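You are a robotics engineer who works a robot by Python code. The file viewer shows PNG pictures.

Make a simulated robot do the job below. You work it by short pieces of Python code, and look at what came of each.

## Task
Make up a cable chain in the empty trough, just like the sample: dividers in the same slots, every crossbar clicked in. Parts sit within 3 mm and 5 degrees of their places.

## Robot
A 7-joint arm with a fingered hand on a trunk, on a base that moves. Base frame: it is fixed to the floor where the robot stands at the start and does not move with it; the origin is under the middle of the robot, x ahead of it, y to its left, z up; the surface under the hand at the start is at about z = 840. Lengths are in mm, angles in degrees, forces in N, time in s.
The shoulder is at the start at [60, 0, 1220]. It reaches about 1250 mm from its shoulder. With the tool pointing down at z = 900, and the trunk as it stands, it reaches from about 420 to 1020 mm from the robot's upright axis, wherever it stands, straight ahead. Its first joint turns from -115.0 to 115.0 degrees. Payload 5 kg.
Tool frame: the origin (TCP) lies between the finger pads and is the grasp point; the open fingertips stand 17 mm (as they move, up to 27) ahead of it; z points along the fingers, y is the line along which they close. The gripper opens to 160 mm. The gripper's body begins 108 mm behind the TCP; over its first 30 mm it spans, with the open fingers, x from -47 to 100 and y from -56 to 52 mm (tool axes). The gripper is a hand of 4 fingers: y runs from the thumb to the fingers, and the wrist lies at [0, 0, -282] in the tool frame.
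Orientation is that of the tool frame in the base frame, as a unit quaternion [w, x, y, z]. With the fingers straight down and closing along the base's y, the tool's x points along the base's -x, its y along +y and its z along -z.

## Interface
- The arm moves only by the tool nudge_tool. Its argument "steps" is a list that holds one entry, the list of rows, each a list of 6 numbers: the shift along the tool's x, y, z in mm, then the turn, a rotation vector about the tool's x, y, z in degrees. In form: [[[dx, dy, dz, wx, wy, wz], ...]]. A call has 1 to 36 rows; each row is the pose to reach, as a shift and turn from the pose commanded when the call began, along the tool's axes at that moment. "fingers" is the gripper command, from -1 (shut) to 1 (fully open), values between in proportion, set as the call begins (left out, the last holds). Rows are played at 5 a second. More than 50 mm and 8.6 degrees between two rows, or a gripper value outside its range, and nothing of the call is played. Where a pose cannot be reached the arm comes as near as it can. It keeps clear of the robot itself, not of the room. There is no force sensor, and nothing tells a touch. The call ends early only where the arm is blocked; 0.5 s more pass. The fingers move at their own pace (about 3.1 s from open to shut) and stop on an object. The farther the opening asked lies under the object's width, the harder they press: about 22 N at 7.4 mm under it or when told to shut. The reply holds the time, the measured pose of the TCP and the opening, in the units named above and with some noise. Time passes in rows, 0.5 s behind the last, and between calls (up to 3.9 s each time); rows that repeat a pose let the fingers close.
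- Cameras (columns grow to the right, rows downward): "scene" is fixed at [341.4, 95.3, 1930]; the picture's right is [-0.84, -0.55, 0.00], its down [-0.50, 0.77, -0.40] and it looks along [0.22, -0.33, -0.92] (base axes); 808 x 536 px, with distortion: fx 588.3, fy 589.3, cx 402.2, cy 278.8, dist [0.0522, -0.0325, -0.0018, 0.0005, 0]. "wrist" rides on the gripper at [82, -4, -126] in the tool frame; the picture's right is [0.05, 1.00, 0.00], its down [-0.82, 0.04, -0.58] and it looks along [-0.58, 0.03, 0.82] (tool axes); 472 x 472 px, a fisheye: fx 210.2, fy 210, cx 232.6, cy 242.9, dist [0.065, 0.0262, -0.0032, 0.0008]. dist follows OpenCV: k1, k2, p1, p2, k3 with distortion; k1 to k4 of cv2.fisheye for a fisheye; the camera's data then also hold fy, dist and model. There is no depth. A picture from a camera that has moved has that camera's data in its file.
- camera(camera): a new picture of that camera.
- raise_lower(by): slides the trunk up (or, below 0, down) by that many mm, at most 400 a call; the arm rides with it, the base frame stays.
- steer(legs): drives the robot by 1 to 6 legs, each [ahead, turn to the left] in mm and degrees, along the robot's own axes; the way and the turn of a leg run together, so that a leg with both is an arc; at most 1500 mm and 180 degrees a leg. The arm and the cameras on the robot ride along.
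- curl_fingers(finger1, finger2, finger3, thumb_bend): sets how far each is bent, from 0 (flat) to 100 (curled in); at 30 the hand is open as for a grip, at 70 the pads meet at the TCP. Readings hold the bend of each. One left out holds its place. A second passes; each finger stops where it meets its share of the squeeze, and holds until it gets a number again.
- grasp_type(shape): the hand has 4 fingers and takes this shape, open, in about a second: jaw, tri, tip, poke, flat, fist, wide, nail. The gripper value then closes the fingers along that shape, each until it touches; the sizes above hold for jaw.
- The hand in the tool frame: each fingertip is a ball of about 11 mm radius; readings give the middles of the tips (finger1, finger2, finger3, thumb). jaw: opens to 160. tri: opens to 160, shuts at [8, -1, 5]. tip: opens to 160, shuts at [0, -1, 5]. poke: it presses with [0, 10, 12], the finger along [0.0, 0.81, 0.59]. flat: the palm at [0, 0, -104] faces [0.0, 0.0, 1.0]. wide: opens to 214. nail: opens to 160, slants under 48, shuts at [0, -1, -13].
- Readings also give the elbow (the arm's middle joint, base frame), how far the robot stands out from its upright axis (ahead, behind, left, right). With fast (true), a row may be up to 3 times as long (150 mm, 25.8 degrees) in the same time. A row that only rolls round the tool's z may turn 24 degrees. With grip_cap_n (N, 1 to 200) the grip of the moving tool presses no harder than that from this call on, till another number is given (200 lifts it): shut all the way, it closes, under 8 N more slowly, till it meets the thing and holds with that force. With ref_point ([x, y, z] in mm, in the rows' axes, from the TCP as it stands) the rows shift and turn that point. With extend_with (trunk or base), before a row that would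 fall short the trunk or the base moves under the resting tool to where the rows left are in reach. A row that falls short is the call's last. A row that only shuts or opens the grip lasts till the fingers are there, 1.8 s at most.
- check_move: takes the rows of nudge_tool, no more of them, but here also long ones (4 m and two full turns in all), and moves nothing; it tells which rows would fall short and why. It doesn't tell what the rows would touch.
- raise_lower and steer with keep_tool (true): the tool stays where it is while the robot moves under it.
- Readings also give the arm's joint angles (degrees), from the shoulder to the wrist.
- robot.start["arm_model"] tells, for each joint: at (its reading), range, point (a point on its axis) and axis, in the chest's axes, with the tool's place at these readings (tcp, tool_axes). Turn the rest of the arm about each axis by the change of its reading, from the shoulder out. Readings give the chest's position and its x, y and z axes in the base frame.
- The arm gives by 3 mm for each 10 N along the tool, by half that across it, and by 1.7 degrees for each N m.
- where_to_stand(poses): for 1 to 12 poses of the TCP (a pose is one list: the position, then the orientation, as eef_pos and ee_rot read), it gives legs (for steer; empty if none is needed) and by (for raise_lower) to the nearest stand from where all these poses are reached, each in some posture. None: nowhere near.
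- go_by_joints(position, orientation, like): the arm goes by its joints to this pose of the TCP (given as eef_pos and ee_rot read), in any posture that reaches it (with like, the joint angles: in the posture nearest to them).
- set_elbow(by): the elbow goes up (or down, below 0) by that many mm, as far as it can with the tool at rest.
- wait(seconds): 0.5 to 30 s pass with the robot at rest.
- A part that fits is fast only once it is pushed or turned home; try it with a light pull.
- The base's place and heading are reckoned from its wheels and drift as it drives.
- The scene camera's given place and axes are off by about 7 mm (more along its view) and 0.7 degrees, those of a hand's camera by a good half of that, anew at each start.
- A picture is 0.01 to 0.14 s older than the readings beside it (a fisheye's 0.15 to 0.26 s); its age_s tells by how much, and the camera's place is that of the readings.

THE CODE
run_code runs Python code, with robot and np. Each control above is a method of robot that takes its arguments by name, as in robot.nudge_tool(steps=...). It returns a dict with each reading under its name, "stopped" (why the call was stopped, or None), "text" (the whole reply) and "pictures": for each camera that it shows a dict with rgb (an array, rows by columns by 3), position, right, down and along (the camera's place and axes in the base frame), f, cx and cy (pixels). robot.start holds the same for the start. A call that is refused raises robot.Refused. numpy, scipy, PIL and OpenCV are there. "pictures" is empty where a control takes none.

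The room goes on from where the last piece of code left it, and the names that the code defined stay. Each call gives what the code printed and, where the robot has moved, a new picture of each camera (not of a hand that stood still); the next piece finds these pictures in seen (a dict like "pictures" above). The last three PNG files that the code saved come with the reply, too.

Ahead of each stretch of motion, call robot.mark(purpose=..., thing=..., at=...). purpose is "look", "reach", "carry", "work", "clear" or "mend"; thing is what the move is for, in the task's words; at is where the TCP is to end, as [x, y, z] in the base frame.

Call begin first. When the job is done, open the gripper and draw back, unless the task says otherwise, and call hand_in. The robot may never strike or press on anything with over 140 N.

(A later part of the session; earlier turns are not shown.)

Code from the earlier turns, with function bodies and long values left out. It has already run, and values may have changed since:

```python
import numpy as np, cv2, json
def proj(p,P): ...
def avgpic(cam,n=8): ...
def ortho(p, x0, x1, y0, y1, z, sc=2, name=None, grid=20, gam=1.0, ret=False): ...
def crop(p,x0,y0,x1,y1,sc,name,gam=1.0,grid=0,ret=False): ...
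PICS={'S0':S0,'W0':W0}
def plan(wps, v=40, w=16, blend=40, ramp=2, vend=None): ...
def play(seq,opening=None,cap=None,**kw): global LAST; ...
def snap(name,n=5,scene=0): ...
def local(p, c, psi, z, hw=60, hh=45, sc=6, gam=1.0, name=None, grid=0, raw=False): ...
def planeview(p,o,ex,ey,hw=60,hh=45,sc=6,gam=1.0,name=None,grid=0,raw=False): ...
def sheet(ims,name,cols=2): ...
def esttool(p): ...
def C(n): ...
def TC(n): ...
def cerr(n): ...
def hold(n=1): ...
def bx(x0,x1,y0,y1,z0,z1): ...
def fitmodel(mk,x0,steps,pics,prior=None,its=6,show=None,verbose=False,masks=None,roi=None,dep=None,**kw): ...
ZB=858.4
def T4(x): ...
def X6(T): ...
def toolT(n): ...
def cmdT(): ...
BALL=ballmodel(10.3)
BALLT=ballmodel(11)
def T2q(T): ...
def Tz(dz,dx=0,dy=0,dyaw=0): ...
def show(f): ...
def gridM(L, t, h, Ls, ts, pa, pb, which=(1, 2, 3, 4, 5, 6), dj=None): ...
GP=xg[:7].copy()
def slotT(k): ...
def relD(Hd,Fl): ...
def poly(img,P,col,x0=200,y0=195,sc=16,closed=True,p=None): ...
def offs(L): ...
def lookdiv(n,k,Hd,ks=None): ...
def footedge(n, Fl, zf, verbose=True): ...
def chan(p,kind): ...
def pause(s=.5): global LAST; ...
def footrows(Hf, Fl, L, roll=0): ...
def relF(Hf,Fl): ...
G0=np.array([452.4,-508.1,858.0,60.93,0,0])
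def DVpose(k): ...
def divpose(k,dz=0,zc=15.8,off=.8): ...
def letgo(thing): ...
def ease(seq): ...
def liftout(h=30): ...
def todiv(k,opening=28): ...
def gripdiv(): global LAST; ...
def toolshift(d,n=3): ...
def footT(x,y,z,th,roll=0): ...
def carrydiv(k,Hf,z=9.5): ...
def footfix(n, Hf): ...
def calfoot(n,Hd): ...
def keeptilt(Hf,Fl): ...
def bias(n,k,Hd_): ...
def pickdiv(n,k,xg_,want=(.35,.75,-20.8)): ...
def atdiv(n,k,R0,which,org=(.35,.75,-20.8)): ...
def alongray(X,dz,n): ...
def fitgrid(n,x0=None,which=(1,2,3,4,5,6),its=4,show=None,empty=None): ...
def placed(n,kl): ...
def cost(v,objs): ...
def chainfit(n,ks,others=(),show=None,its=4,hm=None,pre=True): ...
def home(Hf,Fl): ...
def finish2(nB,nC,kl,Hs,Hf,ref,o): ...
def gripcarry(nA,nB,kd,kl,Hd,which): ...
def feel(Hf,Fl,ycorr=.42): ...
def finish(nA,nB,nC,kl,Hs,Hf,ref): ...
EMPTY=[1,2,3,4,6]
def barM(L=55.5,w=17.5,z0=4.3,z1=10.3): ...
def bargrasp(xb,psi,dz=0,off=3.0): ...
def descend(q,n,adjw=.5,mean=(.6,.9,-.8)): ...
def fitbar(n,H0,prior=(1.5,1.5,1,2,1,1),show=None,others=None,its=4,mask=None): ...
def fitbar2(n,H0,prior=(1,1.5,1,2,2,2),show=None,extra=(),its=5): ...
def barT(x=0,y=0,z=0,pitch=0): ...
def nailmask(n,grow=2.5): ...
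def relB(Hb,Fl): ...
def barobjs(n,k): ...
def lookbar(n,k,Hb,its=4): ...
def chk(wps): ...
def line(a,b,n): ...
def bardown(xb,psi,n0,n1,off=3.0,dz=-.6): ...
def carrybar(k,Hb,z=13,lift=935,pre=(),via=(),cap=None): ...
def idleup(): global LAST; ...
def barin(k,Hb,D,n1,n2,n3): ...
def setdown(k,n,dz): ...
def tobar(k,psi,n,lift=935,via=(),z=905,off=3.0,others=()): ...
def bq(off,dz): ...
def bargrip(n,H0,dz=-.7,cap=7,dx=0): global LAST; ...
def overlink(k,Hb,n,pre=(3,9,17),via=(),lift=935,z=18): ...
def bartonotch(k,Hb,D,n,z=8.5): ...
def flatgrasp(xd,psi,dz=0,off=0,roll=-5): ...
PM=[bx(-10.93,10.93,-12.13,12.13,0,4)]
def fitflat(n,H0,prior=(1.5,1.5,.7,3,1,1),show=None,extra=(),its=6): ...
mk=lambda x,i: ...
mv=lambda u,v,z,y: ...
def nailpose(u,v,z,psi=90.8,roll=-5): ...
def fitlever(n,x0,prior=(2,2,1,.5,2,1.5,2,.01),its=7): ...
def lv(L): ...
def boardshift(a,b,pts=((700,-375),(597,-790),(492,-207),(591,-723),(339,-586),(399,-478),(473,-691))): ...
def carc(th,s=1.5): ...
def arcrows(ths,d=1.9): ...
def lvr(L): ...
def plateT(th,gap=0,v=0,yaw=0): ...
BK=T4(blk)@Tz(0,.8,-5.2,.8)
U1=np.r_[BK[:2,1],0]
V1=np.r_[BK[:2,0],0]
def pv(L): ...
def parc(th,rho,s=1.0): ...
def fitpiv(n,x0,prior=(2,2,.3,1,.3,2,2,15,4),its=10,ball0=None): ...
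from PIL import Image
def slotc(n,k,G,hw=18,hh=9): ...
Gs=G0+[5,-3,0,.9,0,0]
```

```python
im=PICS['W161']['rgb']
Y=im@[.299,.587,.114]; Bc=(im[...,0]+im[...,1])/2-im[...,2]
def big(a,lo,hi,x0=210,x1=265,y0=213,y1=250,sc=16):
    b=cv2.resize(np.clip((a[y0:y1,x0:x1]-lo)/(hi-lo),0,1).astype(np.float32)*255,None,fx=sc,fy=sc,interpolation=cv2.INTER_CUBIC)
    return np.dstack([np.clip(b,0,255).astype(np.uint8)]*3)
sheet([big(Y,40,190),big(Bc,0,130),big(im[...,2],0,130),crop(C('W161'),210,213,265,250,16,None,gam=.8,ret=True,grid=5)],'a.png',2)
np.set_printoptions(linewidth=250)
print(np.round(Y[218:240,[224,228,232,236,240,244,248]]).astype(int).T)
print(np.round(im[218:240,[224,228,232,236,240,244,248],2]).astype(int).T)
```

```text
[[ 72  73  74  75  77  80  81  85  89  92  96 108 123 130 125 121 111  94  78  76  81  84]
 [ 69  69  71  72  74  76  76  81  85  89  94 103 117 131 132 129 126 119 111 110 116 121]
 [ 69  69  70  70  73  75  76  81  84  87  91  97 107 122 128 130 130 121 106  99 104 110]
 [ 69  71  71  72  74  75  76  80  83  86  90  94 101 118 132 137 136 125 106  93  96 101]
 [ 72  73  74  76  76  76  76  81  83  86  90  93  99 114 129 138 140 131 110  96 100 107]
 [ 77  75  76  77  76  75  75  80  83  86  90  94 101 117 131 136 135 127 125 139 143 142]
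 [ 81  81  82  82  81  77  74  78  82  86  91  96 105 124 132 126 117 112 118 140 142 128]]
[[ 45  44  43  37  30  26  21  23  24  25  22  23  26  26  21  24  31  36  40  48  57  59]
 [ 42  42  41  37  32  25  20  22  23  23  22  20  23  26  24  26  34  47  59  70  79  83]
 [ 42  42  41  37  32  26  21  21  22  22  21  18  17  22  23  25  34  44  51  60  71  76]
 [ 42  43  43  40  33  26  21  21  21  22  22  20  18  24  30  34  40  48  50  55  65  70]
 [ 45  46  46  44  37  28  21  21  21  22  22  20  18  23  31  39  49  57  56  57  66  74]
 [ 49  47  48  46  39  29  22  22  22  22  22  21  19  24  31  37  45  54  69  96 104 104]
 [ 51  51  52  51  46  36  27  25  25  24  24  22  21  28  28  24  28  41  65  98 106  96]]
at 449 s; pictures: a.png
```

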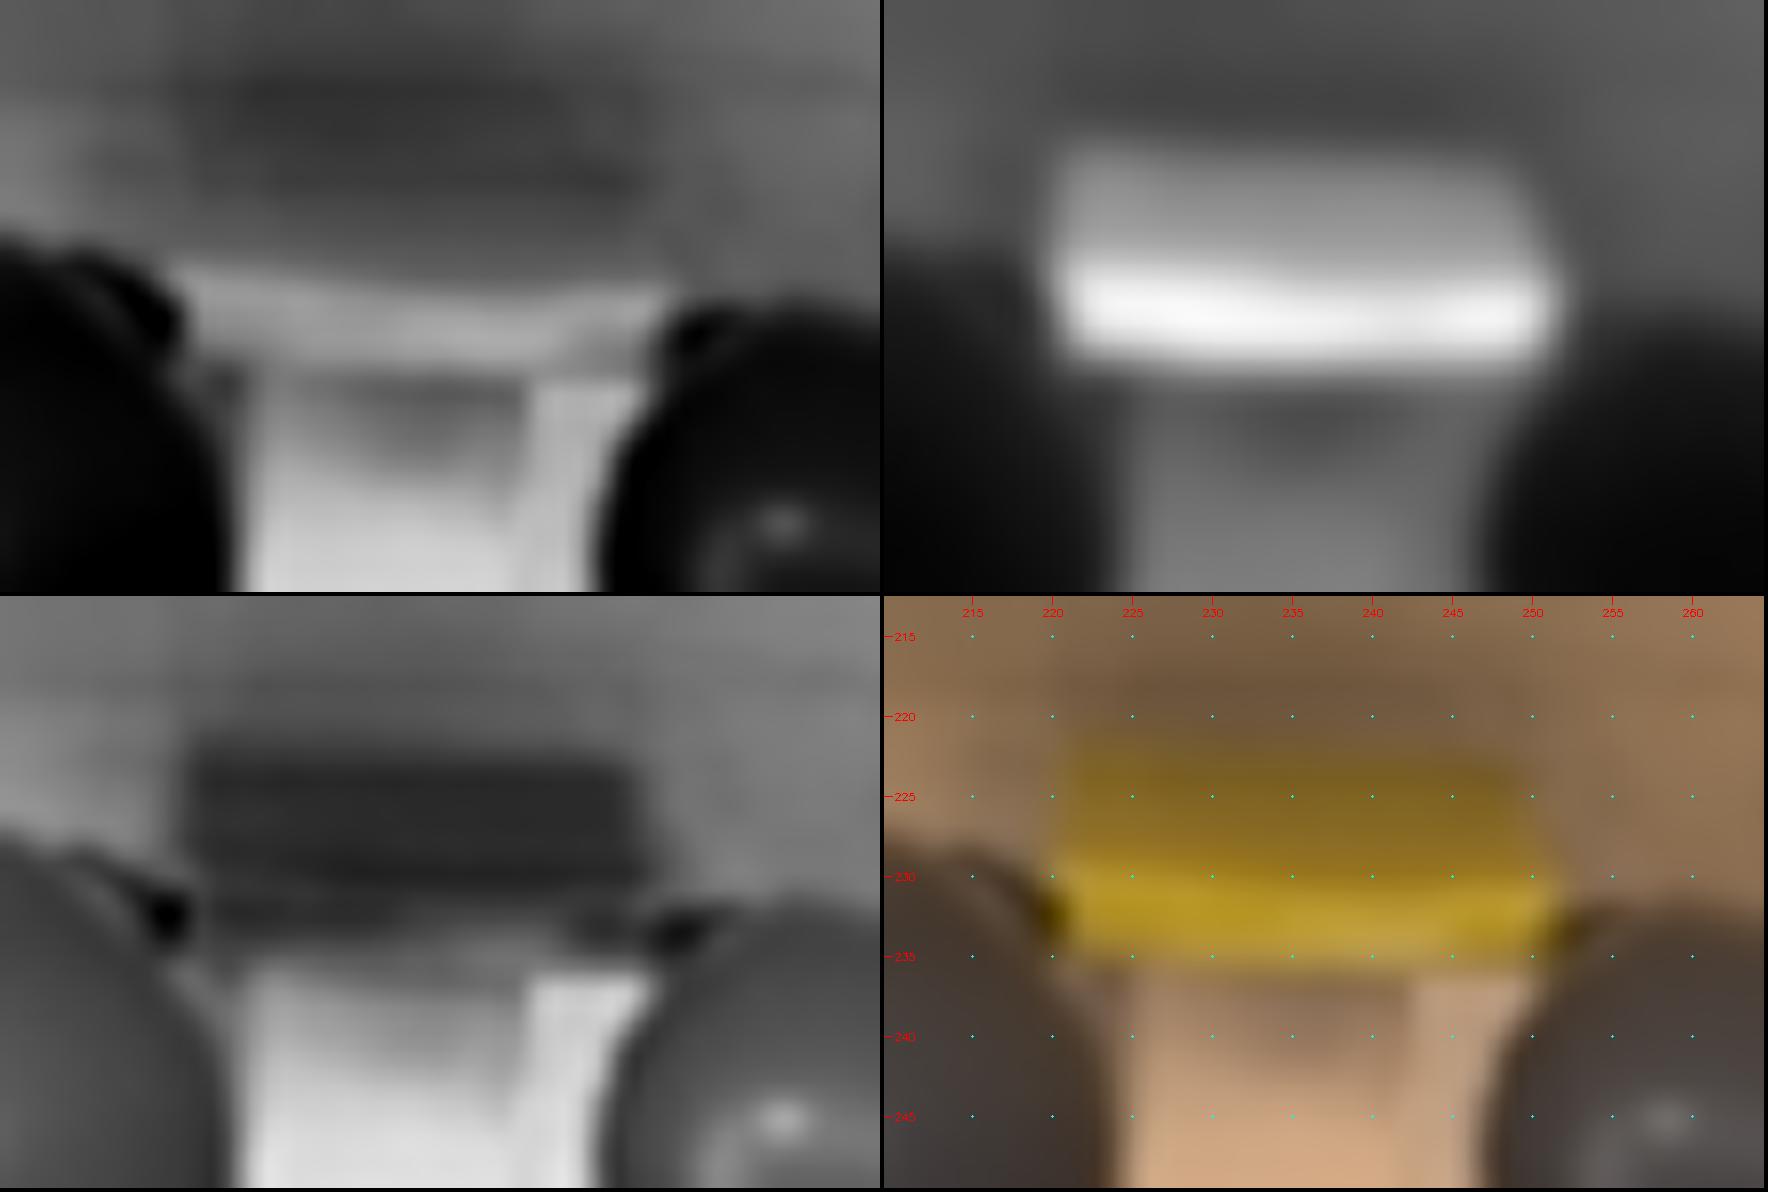

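```python
print(PM if len(str(PM))<1500 else type(PM))
from scipy.optimize import least_squares
n='W161'; p=TC(n); Ti=np.linalg.inv(toolT(n))
Bk=Ti@BK
print('block in tool',X6(Bk).round(2))
def corners(Hp):
    # underside z=0 ; foot y=-12.13 ; top y=+12.13
    P=np.array([[s*10.93,y,z,1] for y,z in ((-12.13,0),(12.13,0),(12.13,4),(-12.13,4)) for s in (-1,1)])
    return (Hp@P.T).T[:,:3]
for th,lf,gap in [(73,3.2,.76),(73,5,.76),(72,4,0),(70,0,0),(74,6,.5)]:
    Hp=Bk@Tz(lf)@plateT(th,gap,-.3,-1); Q=corners(Hp); uv=proj(p,Q)
    print(th,lf,gap,[uv[i:i+2].round(1).tolist() for i in (0,2,4)],Q[::2,[0,2]].round(1).tolist())
```

```text
[{'N': array([[ 0.,  0., -1.],
       [ 1.,  0.,  0.],
       [ 0.,  0.,  1.],
       [-1.,  0.,  0.],
       [ 0., -1.,  0.],
       [ 0.,  1.,  0.]], dtype=float32), 'D': array([ 0.  , 10.93,  4.  , 10.93, 12.13, 12.13], dtype=float32), 'V': array([[-10.93, -12.13,   0.  ],
       [-10.93,  12.13,   0.  ],
       [ 10.93, -12.13,   0.  ],
       [ 10.93,  12.13,   0.  ],
       [ 10.93, -12.13,   4.  ],
       [ 10.93,  12.13,   4.  ],
       [-10.93, -12.13,   4.  ],
       [-10.93,  12.13,   4.  ]]), 'ids': array([0, 1, 2, 3, 4, 5])}]
block in tool [-13.6    3.43 -21.4  -89.98   3.09   0.35]
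73 3.2 0.76 [[[219.8, 220.0], [247.3, 221.0]], [[219.9, 227.7], [251.8, 228.7]], [[219.7, 233.3], [251.4, 234.3]]] [[3.1, -17.5], [10.1, 5.7], [6.3, 6.9], [-0.7, -16.4]]
73 5 0.76 [[[219.8, 221.1], [247.5, 222.1]], [[219.9, 229.1], [252.1, 230.1]], [[219.7, 234.8], [251.7, 235.7]]] [[3.1, -15.7], [10.1, 7.5], [6.3, 8.6], [-0.7, -14.6]]
72 4 0 [[[219.8, 221.4], [247.3, 222.3]], [[219.9, 228.7], [251.9, 229.7]], [[219.7, 234.4], [251.4, 235.3]]] [[2.4, -16.7], [9.7, 6.4], [5.9, 7.6], [-1.4, -15.5]]
70 0 0 [[[219.8, 218.9], [246.8, 219.9]], [[220.0, 224.5], [251.3, 225.6]], [[219.8, 230.1], [250.9, 231.1]]] [[2.3, -20.7], [10.5, 2.1], [6.7, 3.5], [-1.4, -19.4]]
74 6 0.5 [[[219.8, 222.0], [247.6, 223.0]], [[219.8, 230.8], [252.2, 231.8]], [[219.7, 236.5], [251.7, 237.4]]] [[2.9, -14.7], [9.4, 8.6], [5.6, 9.7], [-1.0, -13.6]]
at 449 s; pictures: none, as the robot has not moved
```

```python
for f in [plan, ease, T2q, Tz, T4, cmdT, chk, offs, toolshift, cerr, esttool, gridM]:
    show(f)
print(GP)
HPL=Bk@Tz(5.3)@plateT(73,.5,-.3,-1.3)
FT=HPL@T4(np.array([0,-12.13,2,0,0,0.]))@T4(np.array([0,0,0,0,0,-90.]))
print(FT.round(2),X6(FT).round(2))
```

```text
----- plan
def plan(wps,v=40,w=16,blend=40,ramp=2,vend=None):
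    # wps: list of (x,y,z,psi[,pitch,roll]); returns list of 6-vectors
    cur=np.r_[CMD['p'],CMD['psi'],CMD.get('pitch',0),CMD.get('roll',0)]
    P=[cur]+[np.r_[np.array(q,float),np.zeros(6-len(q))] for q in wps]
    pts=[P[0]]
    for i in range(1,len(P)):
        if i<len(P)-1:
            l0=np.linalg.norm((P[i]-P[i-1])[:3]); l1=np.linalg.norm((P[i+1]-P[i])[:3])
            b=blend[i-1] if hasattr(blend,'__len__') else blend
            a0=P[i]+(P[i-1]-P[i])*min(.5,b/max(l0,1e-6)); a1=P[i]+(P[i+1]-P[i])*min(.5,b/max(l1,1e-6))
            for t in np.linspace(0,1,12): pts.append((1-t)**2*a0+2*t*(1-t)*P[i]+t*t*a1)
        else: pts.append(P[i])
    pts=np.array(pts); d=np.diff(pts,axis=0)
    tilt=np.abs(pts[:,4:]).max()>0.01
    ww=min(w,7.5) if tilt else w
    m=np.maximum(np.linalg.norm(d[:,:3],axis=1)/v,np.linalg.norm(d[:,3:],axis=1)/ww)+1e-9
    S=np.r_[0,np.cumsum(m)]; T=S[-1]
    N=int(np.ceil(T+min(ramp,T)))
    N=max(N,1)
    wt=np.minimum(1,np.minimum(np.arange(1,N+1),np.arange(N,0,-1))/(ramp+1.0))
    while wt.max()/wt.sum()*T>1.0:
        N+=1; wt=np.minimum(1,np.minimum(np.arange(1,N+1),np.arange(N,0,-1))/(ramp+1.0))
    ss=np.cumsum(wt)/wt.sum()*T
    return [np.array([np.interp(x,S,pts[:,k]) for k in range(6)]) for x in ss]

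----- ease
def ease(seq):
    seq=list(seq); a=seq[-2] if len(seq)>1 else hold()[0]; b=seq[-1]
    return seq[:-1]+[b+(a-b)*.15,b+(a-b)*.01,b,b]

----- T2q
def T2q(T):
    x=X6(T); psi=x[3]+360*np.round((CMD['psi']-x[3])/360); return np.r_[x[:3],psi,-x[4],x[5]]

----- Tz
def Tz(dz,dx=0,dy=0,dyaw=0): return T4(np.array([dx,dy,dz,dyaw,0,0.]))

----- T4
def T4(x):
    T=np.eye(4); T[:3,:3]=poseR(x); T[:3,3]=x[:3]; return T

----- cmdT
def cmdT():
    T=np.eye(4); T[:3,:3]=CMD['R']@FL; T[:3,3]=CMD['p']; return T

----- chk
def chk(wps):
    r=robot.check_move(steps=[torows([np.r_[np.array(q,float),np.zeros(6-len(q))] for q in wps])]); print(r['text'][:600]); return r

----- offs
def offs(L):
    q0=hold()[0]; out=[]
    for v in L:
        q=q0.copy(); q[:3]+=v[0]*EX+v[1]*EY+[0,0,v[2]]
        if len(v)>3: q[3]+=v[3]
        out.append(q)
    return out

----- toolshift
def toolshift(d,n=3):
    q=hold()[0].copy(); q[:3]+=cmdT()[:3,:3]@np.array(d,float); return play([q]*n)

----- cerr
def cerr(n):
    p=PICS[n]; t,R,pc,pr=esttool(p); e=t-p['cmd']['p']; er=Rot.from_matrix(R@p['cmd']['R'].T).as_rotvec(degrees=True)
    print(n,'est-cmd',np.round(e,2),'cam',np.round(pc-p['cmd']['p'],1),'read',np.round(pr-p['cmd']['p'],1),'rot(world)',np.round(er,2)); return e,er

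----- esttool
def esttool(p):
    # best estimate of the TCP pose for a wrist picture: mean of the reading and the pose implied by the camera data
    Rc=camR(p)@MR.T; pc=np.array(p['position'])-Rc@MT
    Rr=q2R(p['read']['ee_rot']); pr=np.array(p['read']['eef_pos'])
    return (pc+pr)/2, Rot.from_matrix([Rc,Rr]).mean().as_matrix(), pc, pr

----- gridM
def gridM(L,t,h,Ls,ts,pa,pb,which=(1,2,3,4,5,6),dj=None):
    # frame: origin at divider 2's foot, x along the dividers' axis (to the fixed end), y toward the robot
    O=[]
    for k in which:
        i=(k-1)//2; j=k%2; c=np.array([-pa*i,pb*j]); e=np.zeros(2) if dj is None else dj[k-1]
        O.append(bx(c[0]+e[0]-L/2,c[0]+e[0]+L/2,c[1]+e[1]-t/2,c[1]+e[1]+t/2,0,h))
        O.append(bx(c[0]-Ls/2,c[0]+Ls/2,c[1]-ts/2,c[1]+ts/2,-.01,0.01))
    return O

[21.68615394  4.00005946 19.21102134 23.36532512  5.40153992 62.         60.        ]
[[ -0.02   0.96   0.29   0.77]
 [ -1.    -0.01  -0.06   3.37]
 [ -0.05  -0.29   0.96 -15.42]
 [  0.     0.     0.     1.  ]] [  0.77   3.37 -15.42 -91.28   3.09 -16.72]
at 449 s; pictures: none, as the robot has not moved
```

```python
G1=np.array([458.0,-511.8,ZB,61.55,0,0])
Tt=T4(G1)@Tz(6,0,1.4)@np.linalg.inv(FT); q=T2q(Tt); q[:3]-=np.array([.3,1.0,-.6]); print(q.round(2))
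qe=T2q(T4(G1)@Tz(-3.5)@np.linalg.inv(FT))
r=chk([q,qe])
p0=hold()[0]
a=p0+np.r_[U1*10+[0,0,8],0,0,0]; b=q+np.r_[-U1*8+[0,0,7],0,0,0]
seq=ease(plan([a,b,q],v=18,blend=[6,8],ramp=3))
print(np.array(seq).round(1))
```

```text
[ 462.21 -512.35  879.72  152.88   16.65   -3.48]
every row is in reach
fingertips at the last pose, as now bent (base frame): [[501.0, -390.0, 900.0], [474.0, -499.0, 881.0], [552.0, -417.0, 883.0], [457.0, -532.0, 881.0]]
[[ 531.8 -551.7  883.6  151.6    0.    -3.2]
 [ 525.2 -548.1  888.1  151.6    0.5   -3.2]
 [ 513.8 -541.6  888.4  151.9    3.6   -3.3]
 [ 498.6 -532.9  887.8  152.2    8.    -3.3]
 [ 483.3 -524.2  887.3  152.6   12.5   -3.4]
 [ 471.9 -517.7  886.4  152.8   15.7   -3.5]
 [ 465.1 -513.9  882.6  152.9   16.6   -3.5]
 [ 462.6 -512.6  880.2  152.9   16.6   -3.5]
 [ 462.2 -512.4  879.7  152.9   16.6   -3.5]
 [ 462.2 -512.3  879.7  152.9   16.6   -3.5]
 [ 462.2 -512.3  879.7  152.9   16.6   -3.5]]
at 449 s; pictures: scene, wrist
```

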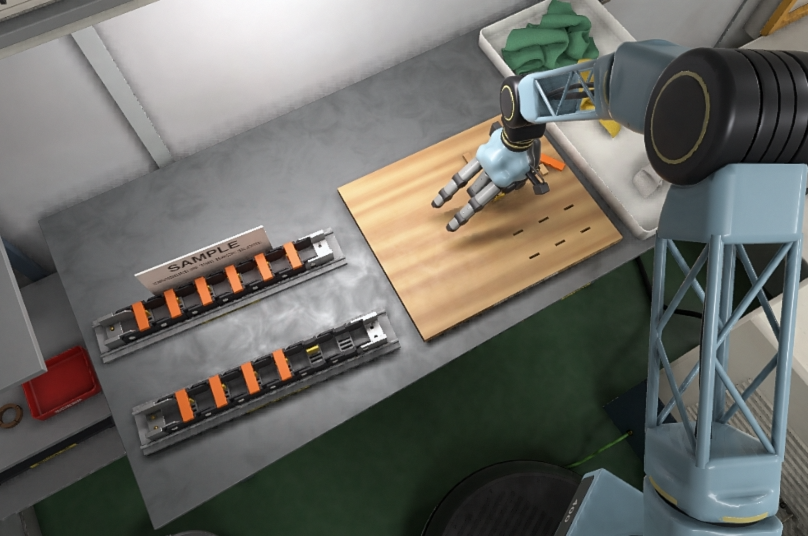

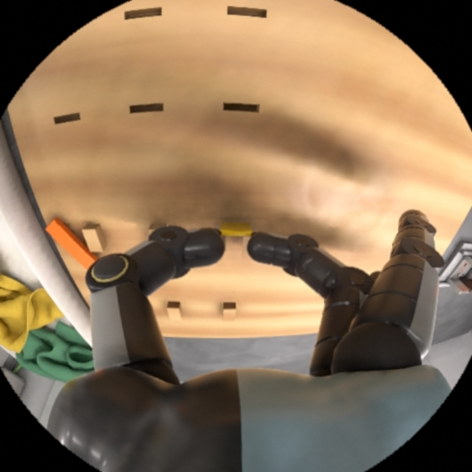

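```python
robot.mark(purpose='mend',thing='divider',at=[round(float(g)) for g in qe[:3]])
play(seq)
snap('W162',12,scene=6); cerr('W162')
sheet([crop(C('W162'),190,195,290,265,9,None,gam=.7,ret=True,grid=10),crop(C('W161'),190,195,290,265,9,None,gam=.7,ret=True,grid=10),crop(C('SW162'),490,205,550,247,15,None,gam=.7,ret=True,grid=10)],'a.png',2)
```

```text
t 450.8 pos [463.2, -511.4, 877.6] cmd [ 462.2 -512.3  879.7] psi 152.9 err [ 1.   0.9 -2.1] roterr [ 0.04 -0.34  0.08] open 135.7 stopped None
   tips [[30.0, 126.1, -16.4], [0.0, 15.6, -12.0], [-30.5, 125.1, -16.3], [0.3, -21.4, -13.4]] J [56.1, 52.5, 8.3, 91.2, -12.0, 53.8, -103.8] chestz 1219.6
W162 est-cmd [ 0.99  1.26 -2.23] cam [ 1.   1.6 -2.3] read [ 1.   0.9 -2.1] rot(world) [-0.18 -0.32 -0.16]
at 451 s; pictures: scene, wrist, a.png
```

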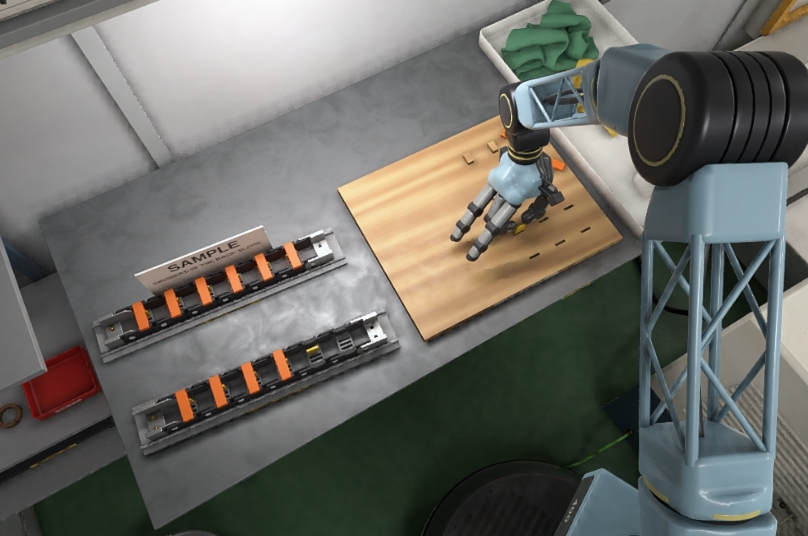

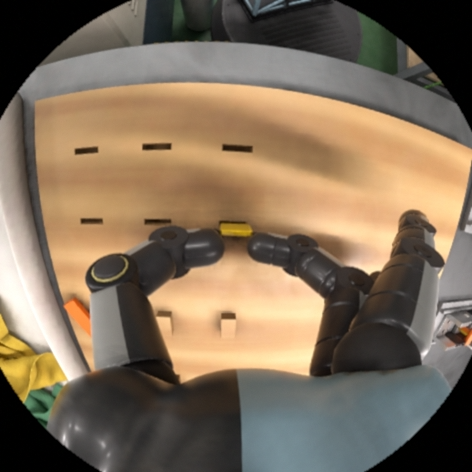

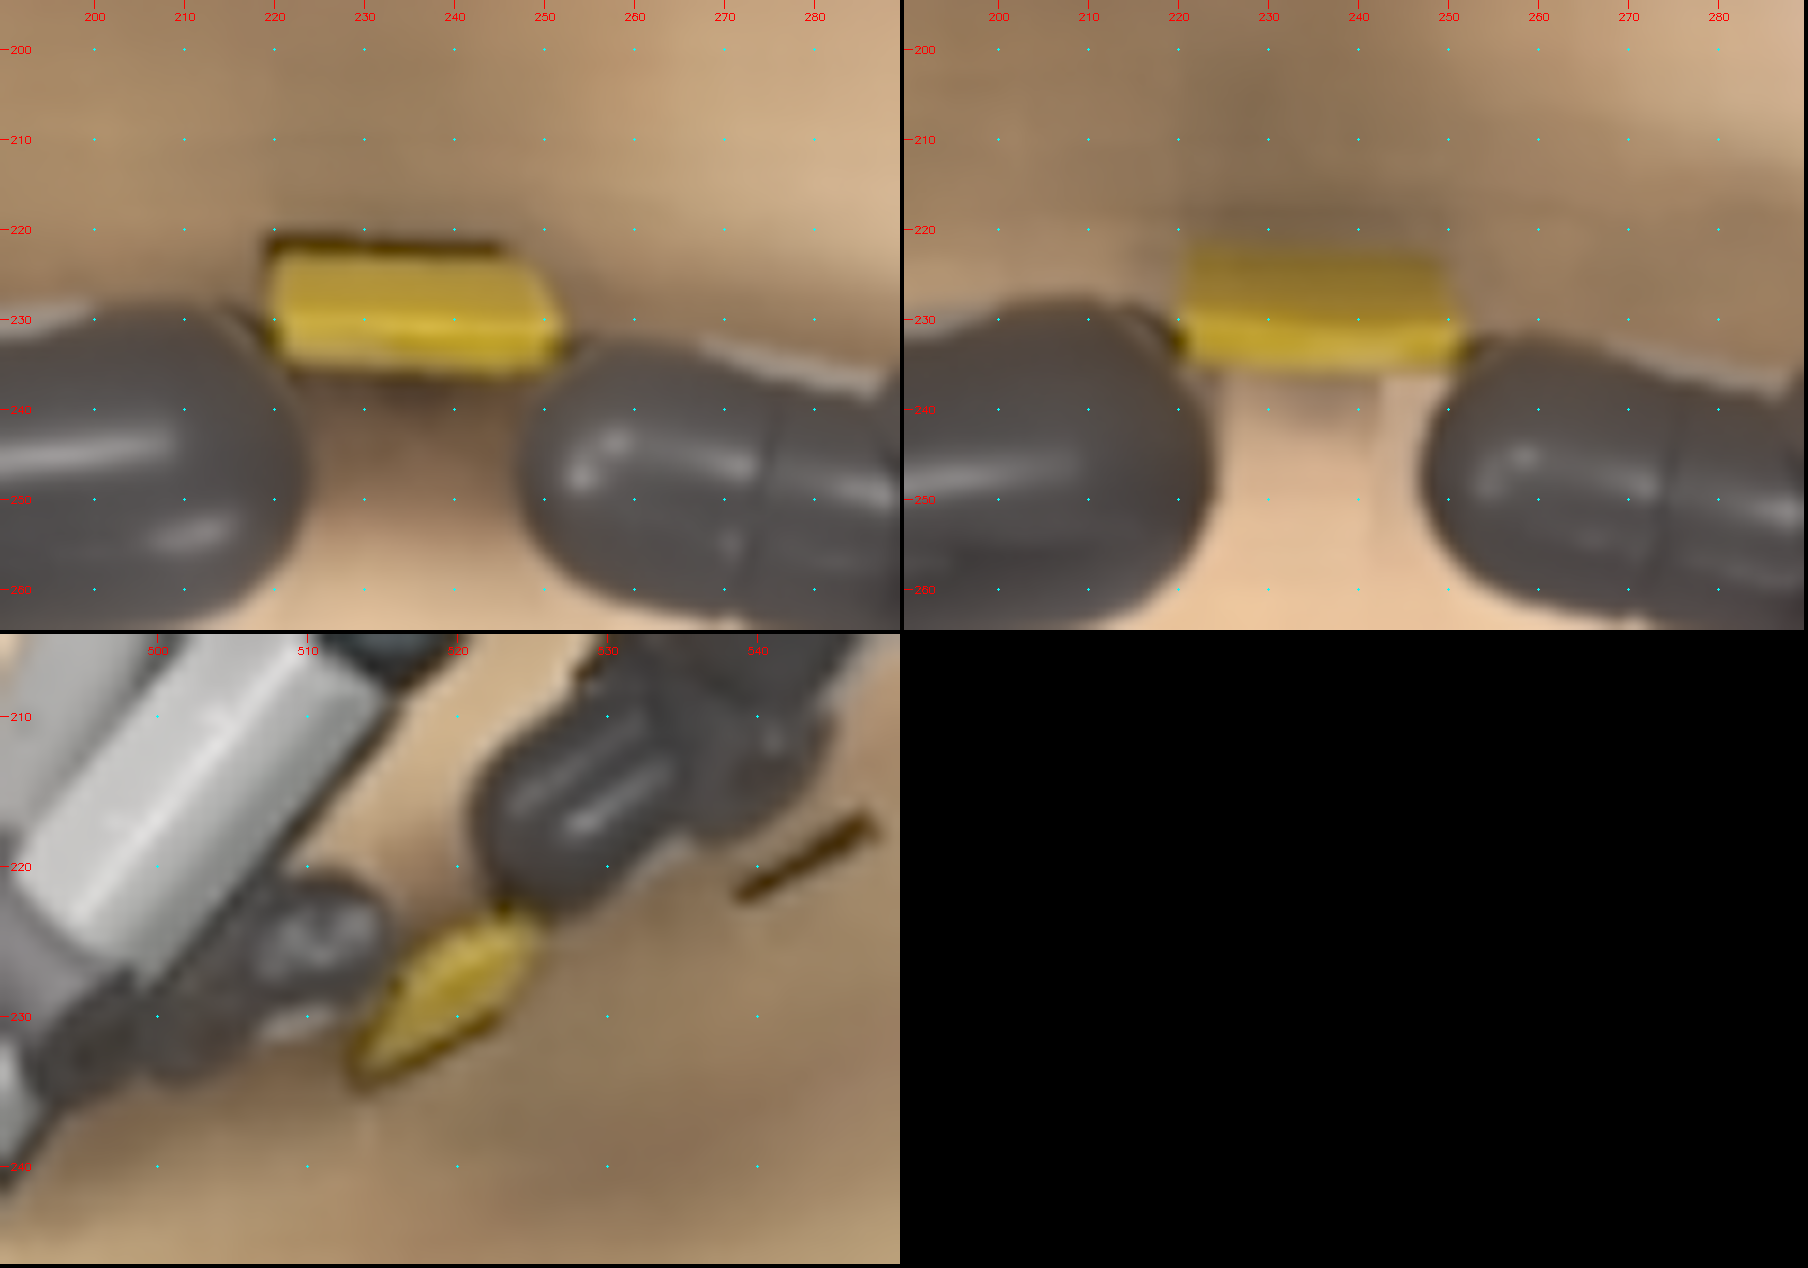

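```python
PMF=[bx(-10.93,10.93,-2,2,0,24.26)]
SLOTS=[bx(-62*((k-1)//2)-11.7,-62*((k-1)//2)+11.7,60*(k%2)-2.7,60*(k%2)+2.7,-.01,.01) for k in range(1,7)]
def fitslot(n,f0,prior=(1,1,1.5,1.5,1,3),its=8,sunk=0):
    p=TC(n); g0=X6(np.linalg.inv(toolT(n))@T4(G1)); sh=[]
    far=[SLOTS[i] for i in (0,2,3,4,5)]
    g,sd,rms=fitmodel(lambda x,i:[(far,x)],g0,[.3,.3,.4,.25,.4,.4],[p],prior=[2,2,1,1,.3,.3],its=5,show=sh,sig=.75,masks=[nailmask(n,2)])
    print('grid world',X6(toolT(n)@T4(g)).round(2),rms)
    tb=[-16.2,12,20.6,14.5]
    def mk(x,i): return [([SLOTS[1]],X6(T4(g)@Tz(0,x[6],x[7]))),(PMF,x[:6]),(BALL,np.r_[0,x[8:10],0,0,0]),(BALLT,np.r_[0,x[10:12],0,0,0])]
    m=nailmask(n,1.5); mb=np.zeros((472,472),np.uint8); cv2.fillConvexPoly(mb,np.round(proj(p,np.array([[30,-12,12],[30,16.5,12],[-30,16.5,12],[-30,-12,12.]]))).astype(np.int32),1); m=m&(mb==0)
    x,sd,rms=fitmodel(mk,np.r_[f0,0,0,tb],[.3,.3,.5,1,1,1.5,.3,.3,.3,.5,.3,.5],[p],prior=list(prior)+[.5,.5,1,1,1,1],its=its,show=sh,sig=.75,masks=[m],roi=lambda x,i:mk(x,i)[:2])
    S=T4(g)@Tz(0,x[6],x[7]); rel=X6(np.linalg.inv(S)@T4(x[:6]))
    print(n,'foot in tool',x[:6].round(2),sd[:6].round(2),'slot corr',x[6:8].round(2),rms); print('  foot in slot',rel.round(2))
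    sheet(sh,'a.png',1); return x[:6],S,rel
f162,S162,rel=fitslot('W162',X6(FT))
```

```text
grid world [ 458.05 -511.5   857.9    61.41   -0.32   -0.16] [6.63]
W162 foot in tool [ -0.32   3.36 -15.33 -90.76   3.44 -20.39] [0.49 0.22 0.83 0.6  0.56 0.44] slot corr [0.09 0.02] [6.55]
  foot in slot [ 0.25 -0.38  4.61  0.57  0.51 -3.91]
at 451 s; pictures: a.png
```

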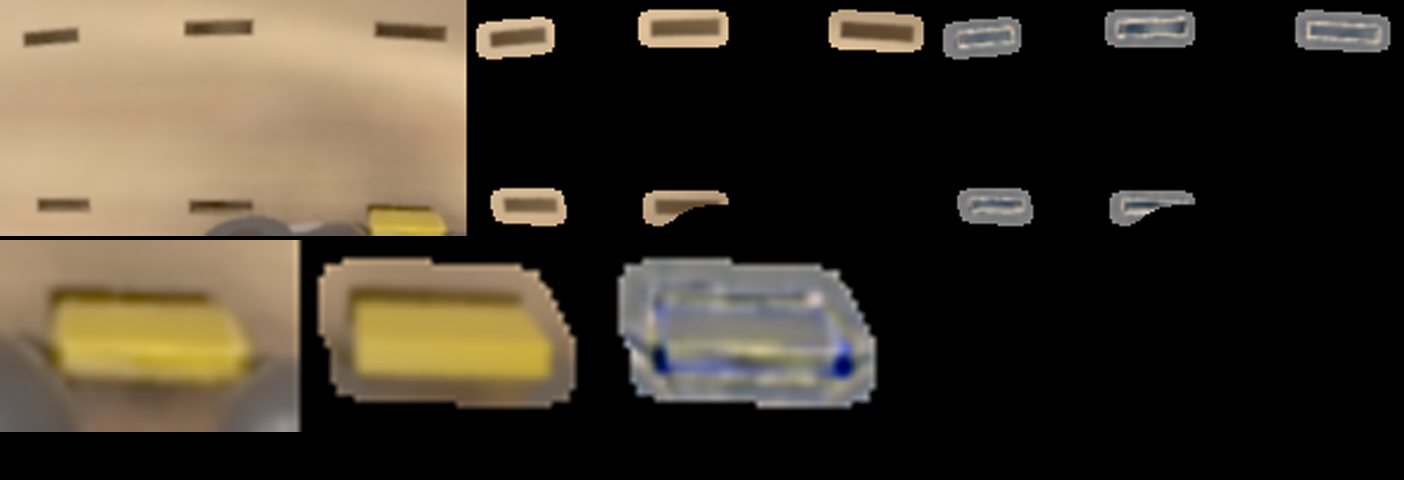

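```python
def sl(L):
    q0=hold()[0]; return [q0+np.r_[V1*x+U1*y+[0,0,z],0,0,0] for x,y,z in L]
print(U1,V1)
play(sl([(-.25,.2,-1.8),(-.3,.25,-3.2),(-.3,.25,-3.3),(-.3,.25,-3.3)]))
snap('W163',12); cerr('W163')
f163,S163,rel=fitslot('W163',f162,prior=(.5,.5,.5,1,1,2))
crop(C('W163'),205,208,270,250,16,'b.png',gam=.7,grid=5)
```

```text
[-0.87964857  0.47562421  0.        ] [0.47562421 0.87964857 0.        ]
t 451.7 pos [462.3, -511.1, 875.6] cmd [ 461.8 -512.5  876.4] psi 152.9 err [ 0.5  1.4 -0.8] roterr [ 0.04 -0.34  0.08] open 135.7 stopped None
   tips [[30.0, 126.1, -16.4], [0.0, 15.6, -12.0], [-30.5, 125.1, -16.3], [0.3, -21.4, -13.4]] J [56.2, 52.7, 8.3, 91.2, -12.0, 53.6, -103.9] chestz 1219.6
W163 est-cmd [ 0.21  1.49 -1.06] cam [-0.   1.6 -1.3] read [ 0.5  1.4 -0.8] rot(world) [-0.17 -0.28 -0.08]
grid world [ 458.07 -511.31  858.27   61.59   -0.15   -0.21] [6.05]
W163 foot in tool [ -0.82   3.05 -15.35 -90.61   2.82 -21.24] [0.28 0.24 0.41 0.58 0.59 0.57] slot corr [-0.12  0.13] [6.48]
  foot in slot [ 0.1   0.03  1.97  0.44 -0.29 -4.67]
at 452 s; pictures: scene, wrist, a.png, b.png
```

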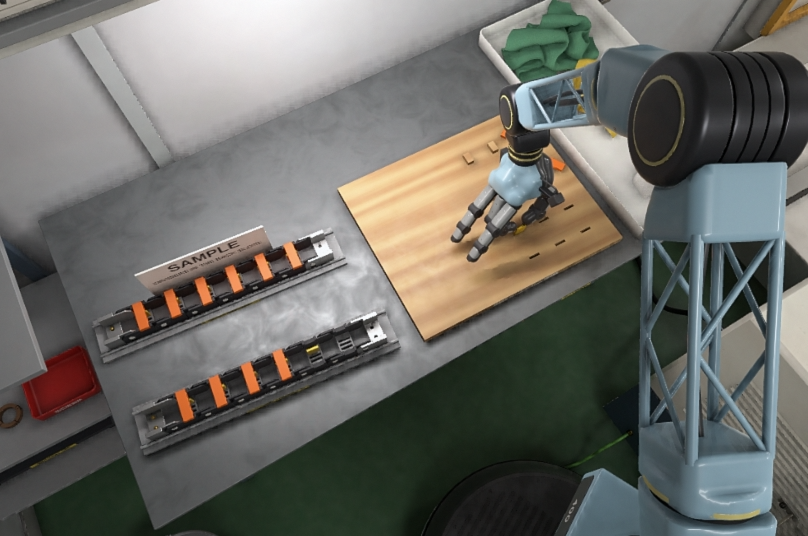

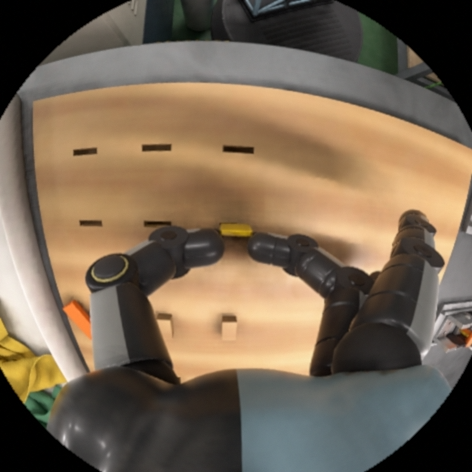

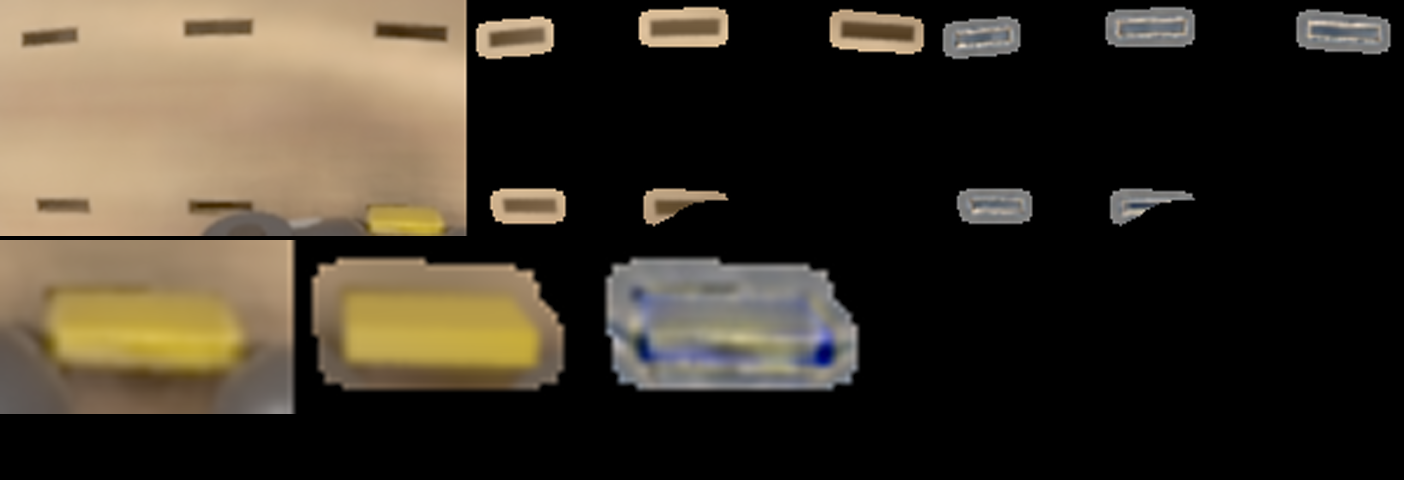

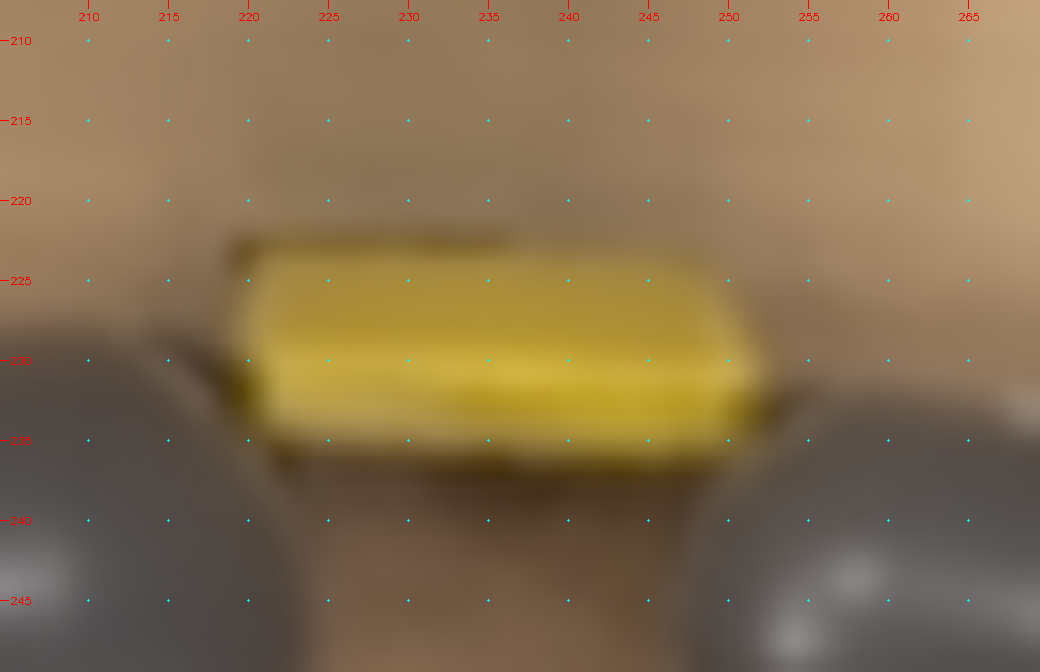

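```python
play(sl([(-.1,-.5,-.6),(-.1,-.5,-2),(-.1,-.5,-3.5),(-.1,-.5,-4.8),(-.1,-.5,-4.8),(-.1,-.5,-4.8)]))
snap('W164',12); cerr('W164')
g=X6(np.linalg.inv(toolT('W164'))@T4(G1)); print('foot in slot if unmoved',X6(np.linalg.inv(T4(g))@FT).round(2))
sheet([crop(C(n),205,208,270,250,14,None,gam=.7,grid=5,ret=True) for n in ('W163','W164')],'b.png',2)
```

```text
t 453.0 pos [461.6, -512.4, 870.7] cmd [ 462.2 -512.8  871.6] psi 152.9 err [-0.6  0.4 -0.9] roterr [ 0.04 -0.34  0.08] open 135.7 stopped None
   tips [[30.0, 126.1, -16.4], [0.0, 15.6, -12.0], [-30.5, 125.1, -16.3], [0.3, -21.4, -13.4]] J [56.1, 53.1, 8.2, 91.2, -12.1, 53.3, -103.8] chestz 1219.6
W164 est-cmd [-0.39  1.54 -0.35] cam [-0.1  2.7  0.2] read [-0.6  0.4 -0.9] rot(world) [-0.21 -0.28 -0.15]
foot in slot if unmoved [-0.25  1.93 -1.88 -0.15  0.04 -0.35]
at 453 s; pictures: scene, wrist, b.png
```

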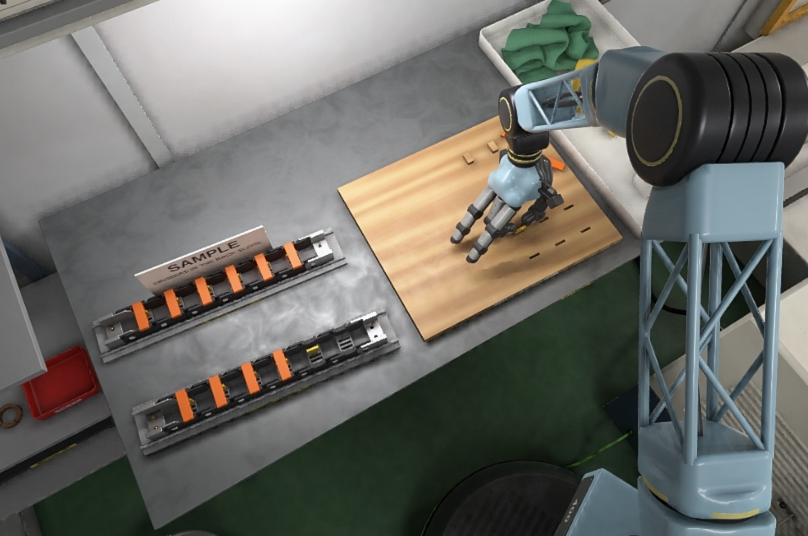

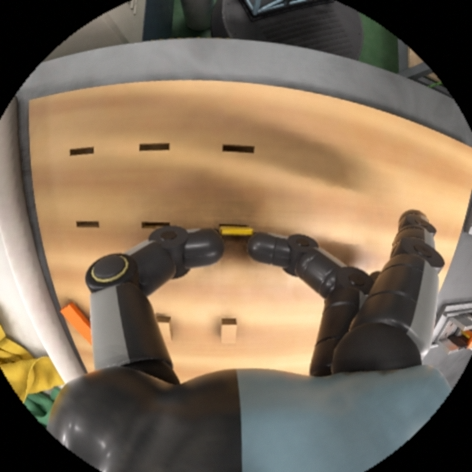

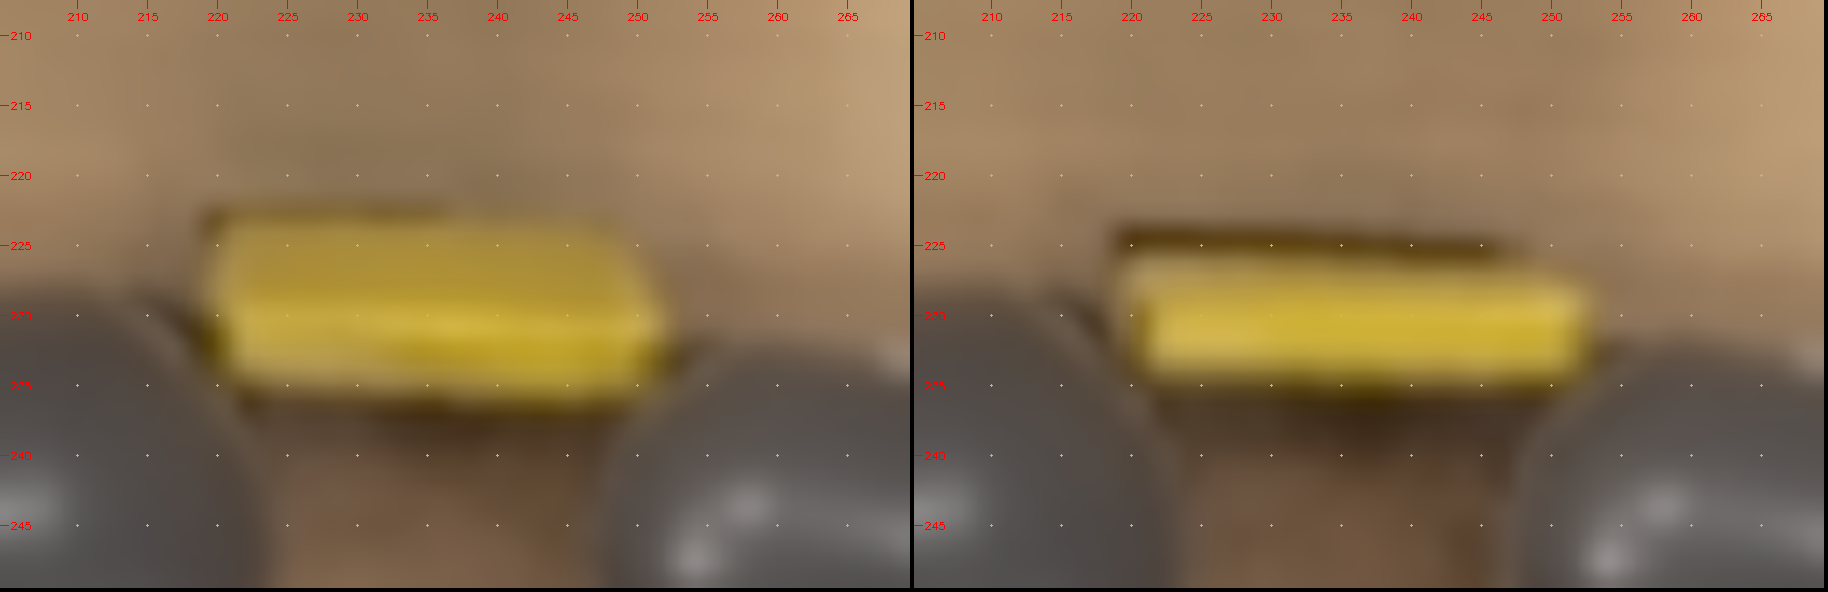

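```python
PICS['SW164']=avgpic('scene',14)
f164,S164,rel=fitslot('W164',f163+[-2,0,1,0,0,-6],prior=(2,.5,2.5,1,1,5),its=12)
ims=[crop(C(n),505,212,537,242,22,None,gam=.7,ret=True,grid=5) for n in ('SW162','SW164')]
sheet(ims,'b.png',2)
for n in ('W162','W163','W164'):
    im=PICS[n]['rgb']; Y=im@[.299,.587,.114]
    print(n,np.round(Y[217:239,226:234].mean(1)).astype(int)); print('    ',np.round(im[217:239,226:234,2].mean(1)).astype(int))
```

```text
grid world [ 457.61 -511.95  857.96   61.51    0.01   -0.12] [6.12]
W164 foot in tool [ -2.87   3.3  -16.18 -90.26   3.68 -26.22] [0.4  0.27 0.7  0.49 0.62 0.5 ] slot corr [ 0.18 -0.27] [5.7]
  foot in slot [ 0.07 -1.35 -3.19  1.03  0.31 -9.79]
W162 [ 91  89  86  73  49  39  70 107 116 118 119 122 131 144 141 130 124 114  88  55  43  45]
     [56 55 55 44 20  1 16 36 34 31 30 27 29 36 36 35 41 46 38 23 22 28]
W163 [ 88  86  86  86  84  76  77 100 108 111 113 116 126 139 138 128 122 111  85  52  38  40]
     [55 54 54 55 51 37 26 35 33 31 29 26 28 36 35 34 40 44 37 21 18 23]
W164 [ 98  99  96  94  92  89  79  52  45  78 105 122 135 146 151 147 124  86  50  33  31  33]
     [60 61 60 58 58 57 49 21  7 27 38 37 35 34 36 40 37 25 14 11 15 18]
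at 453 s; pictures: a.png, b.png
```

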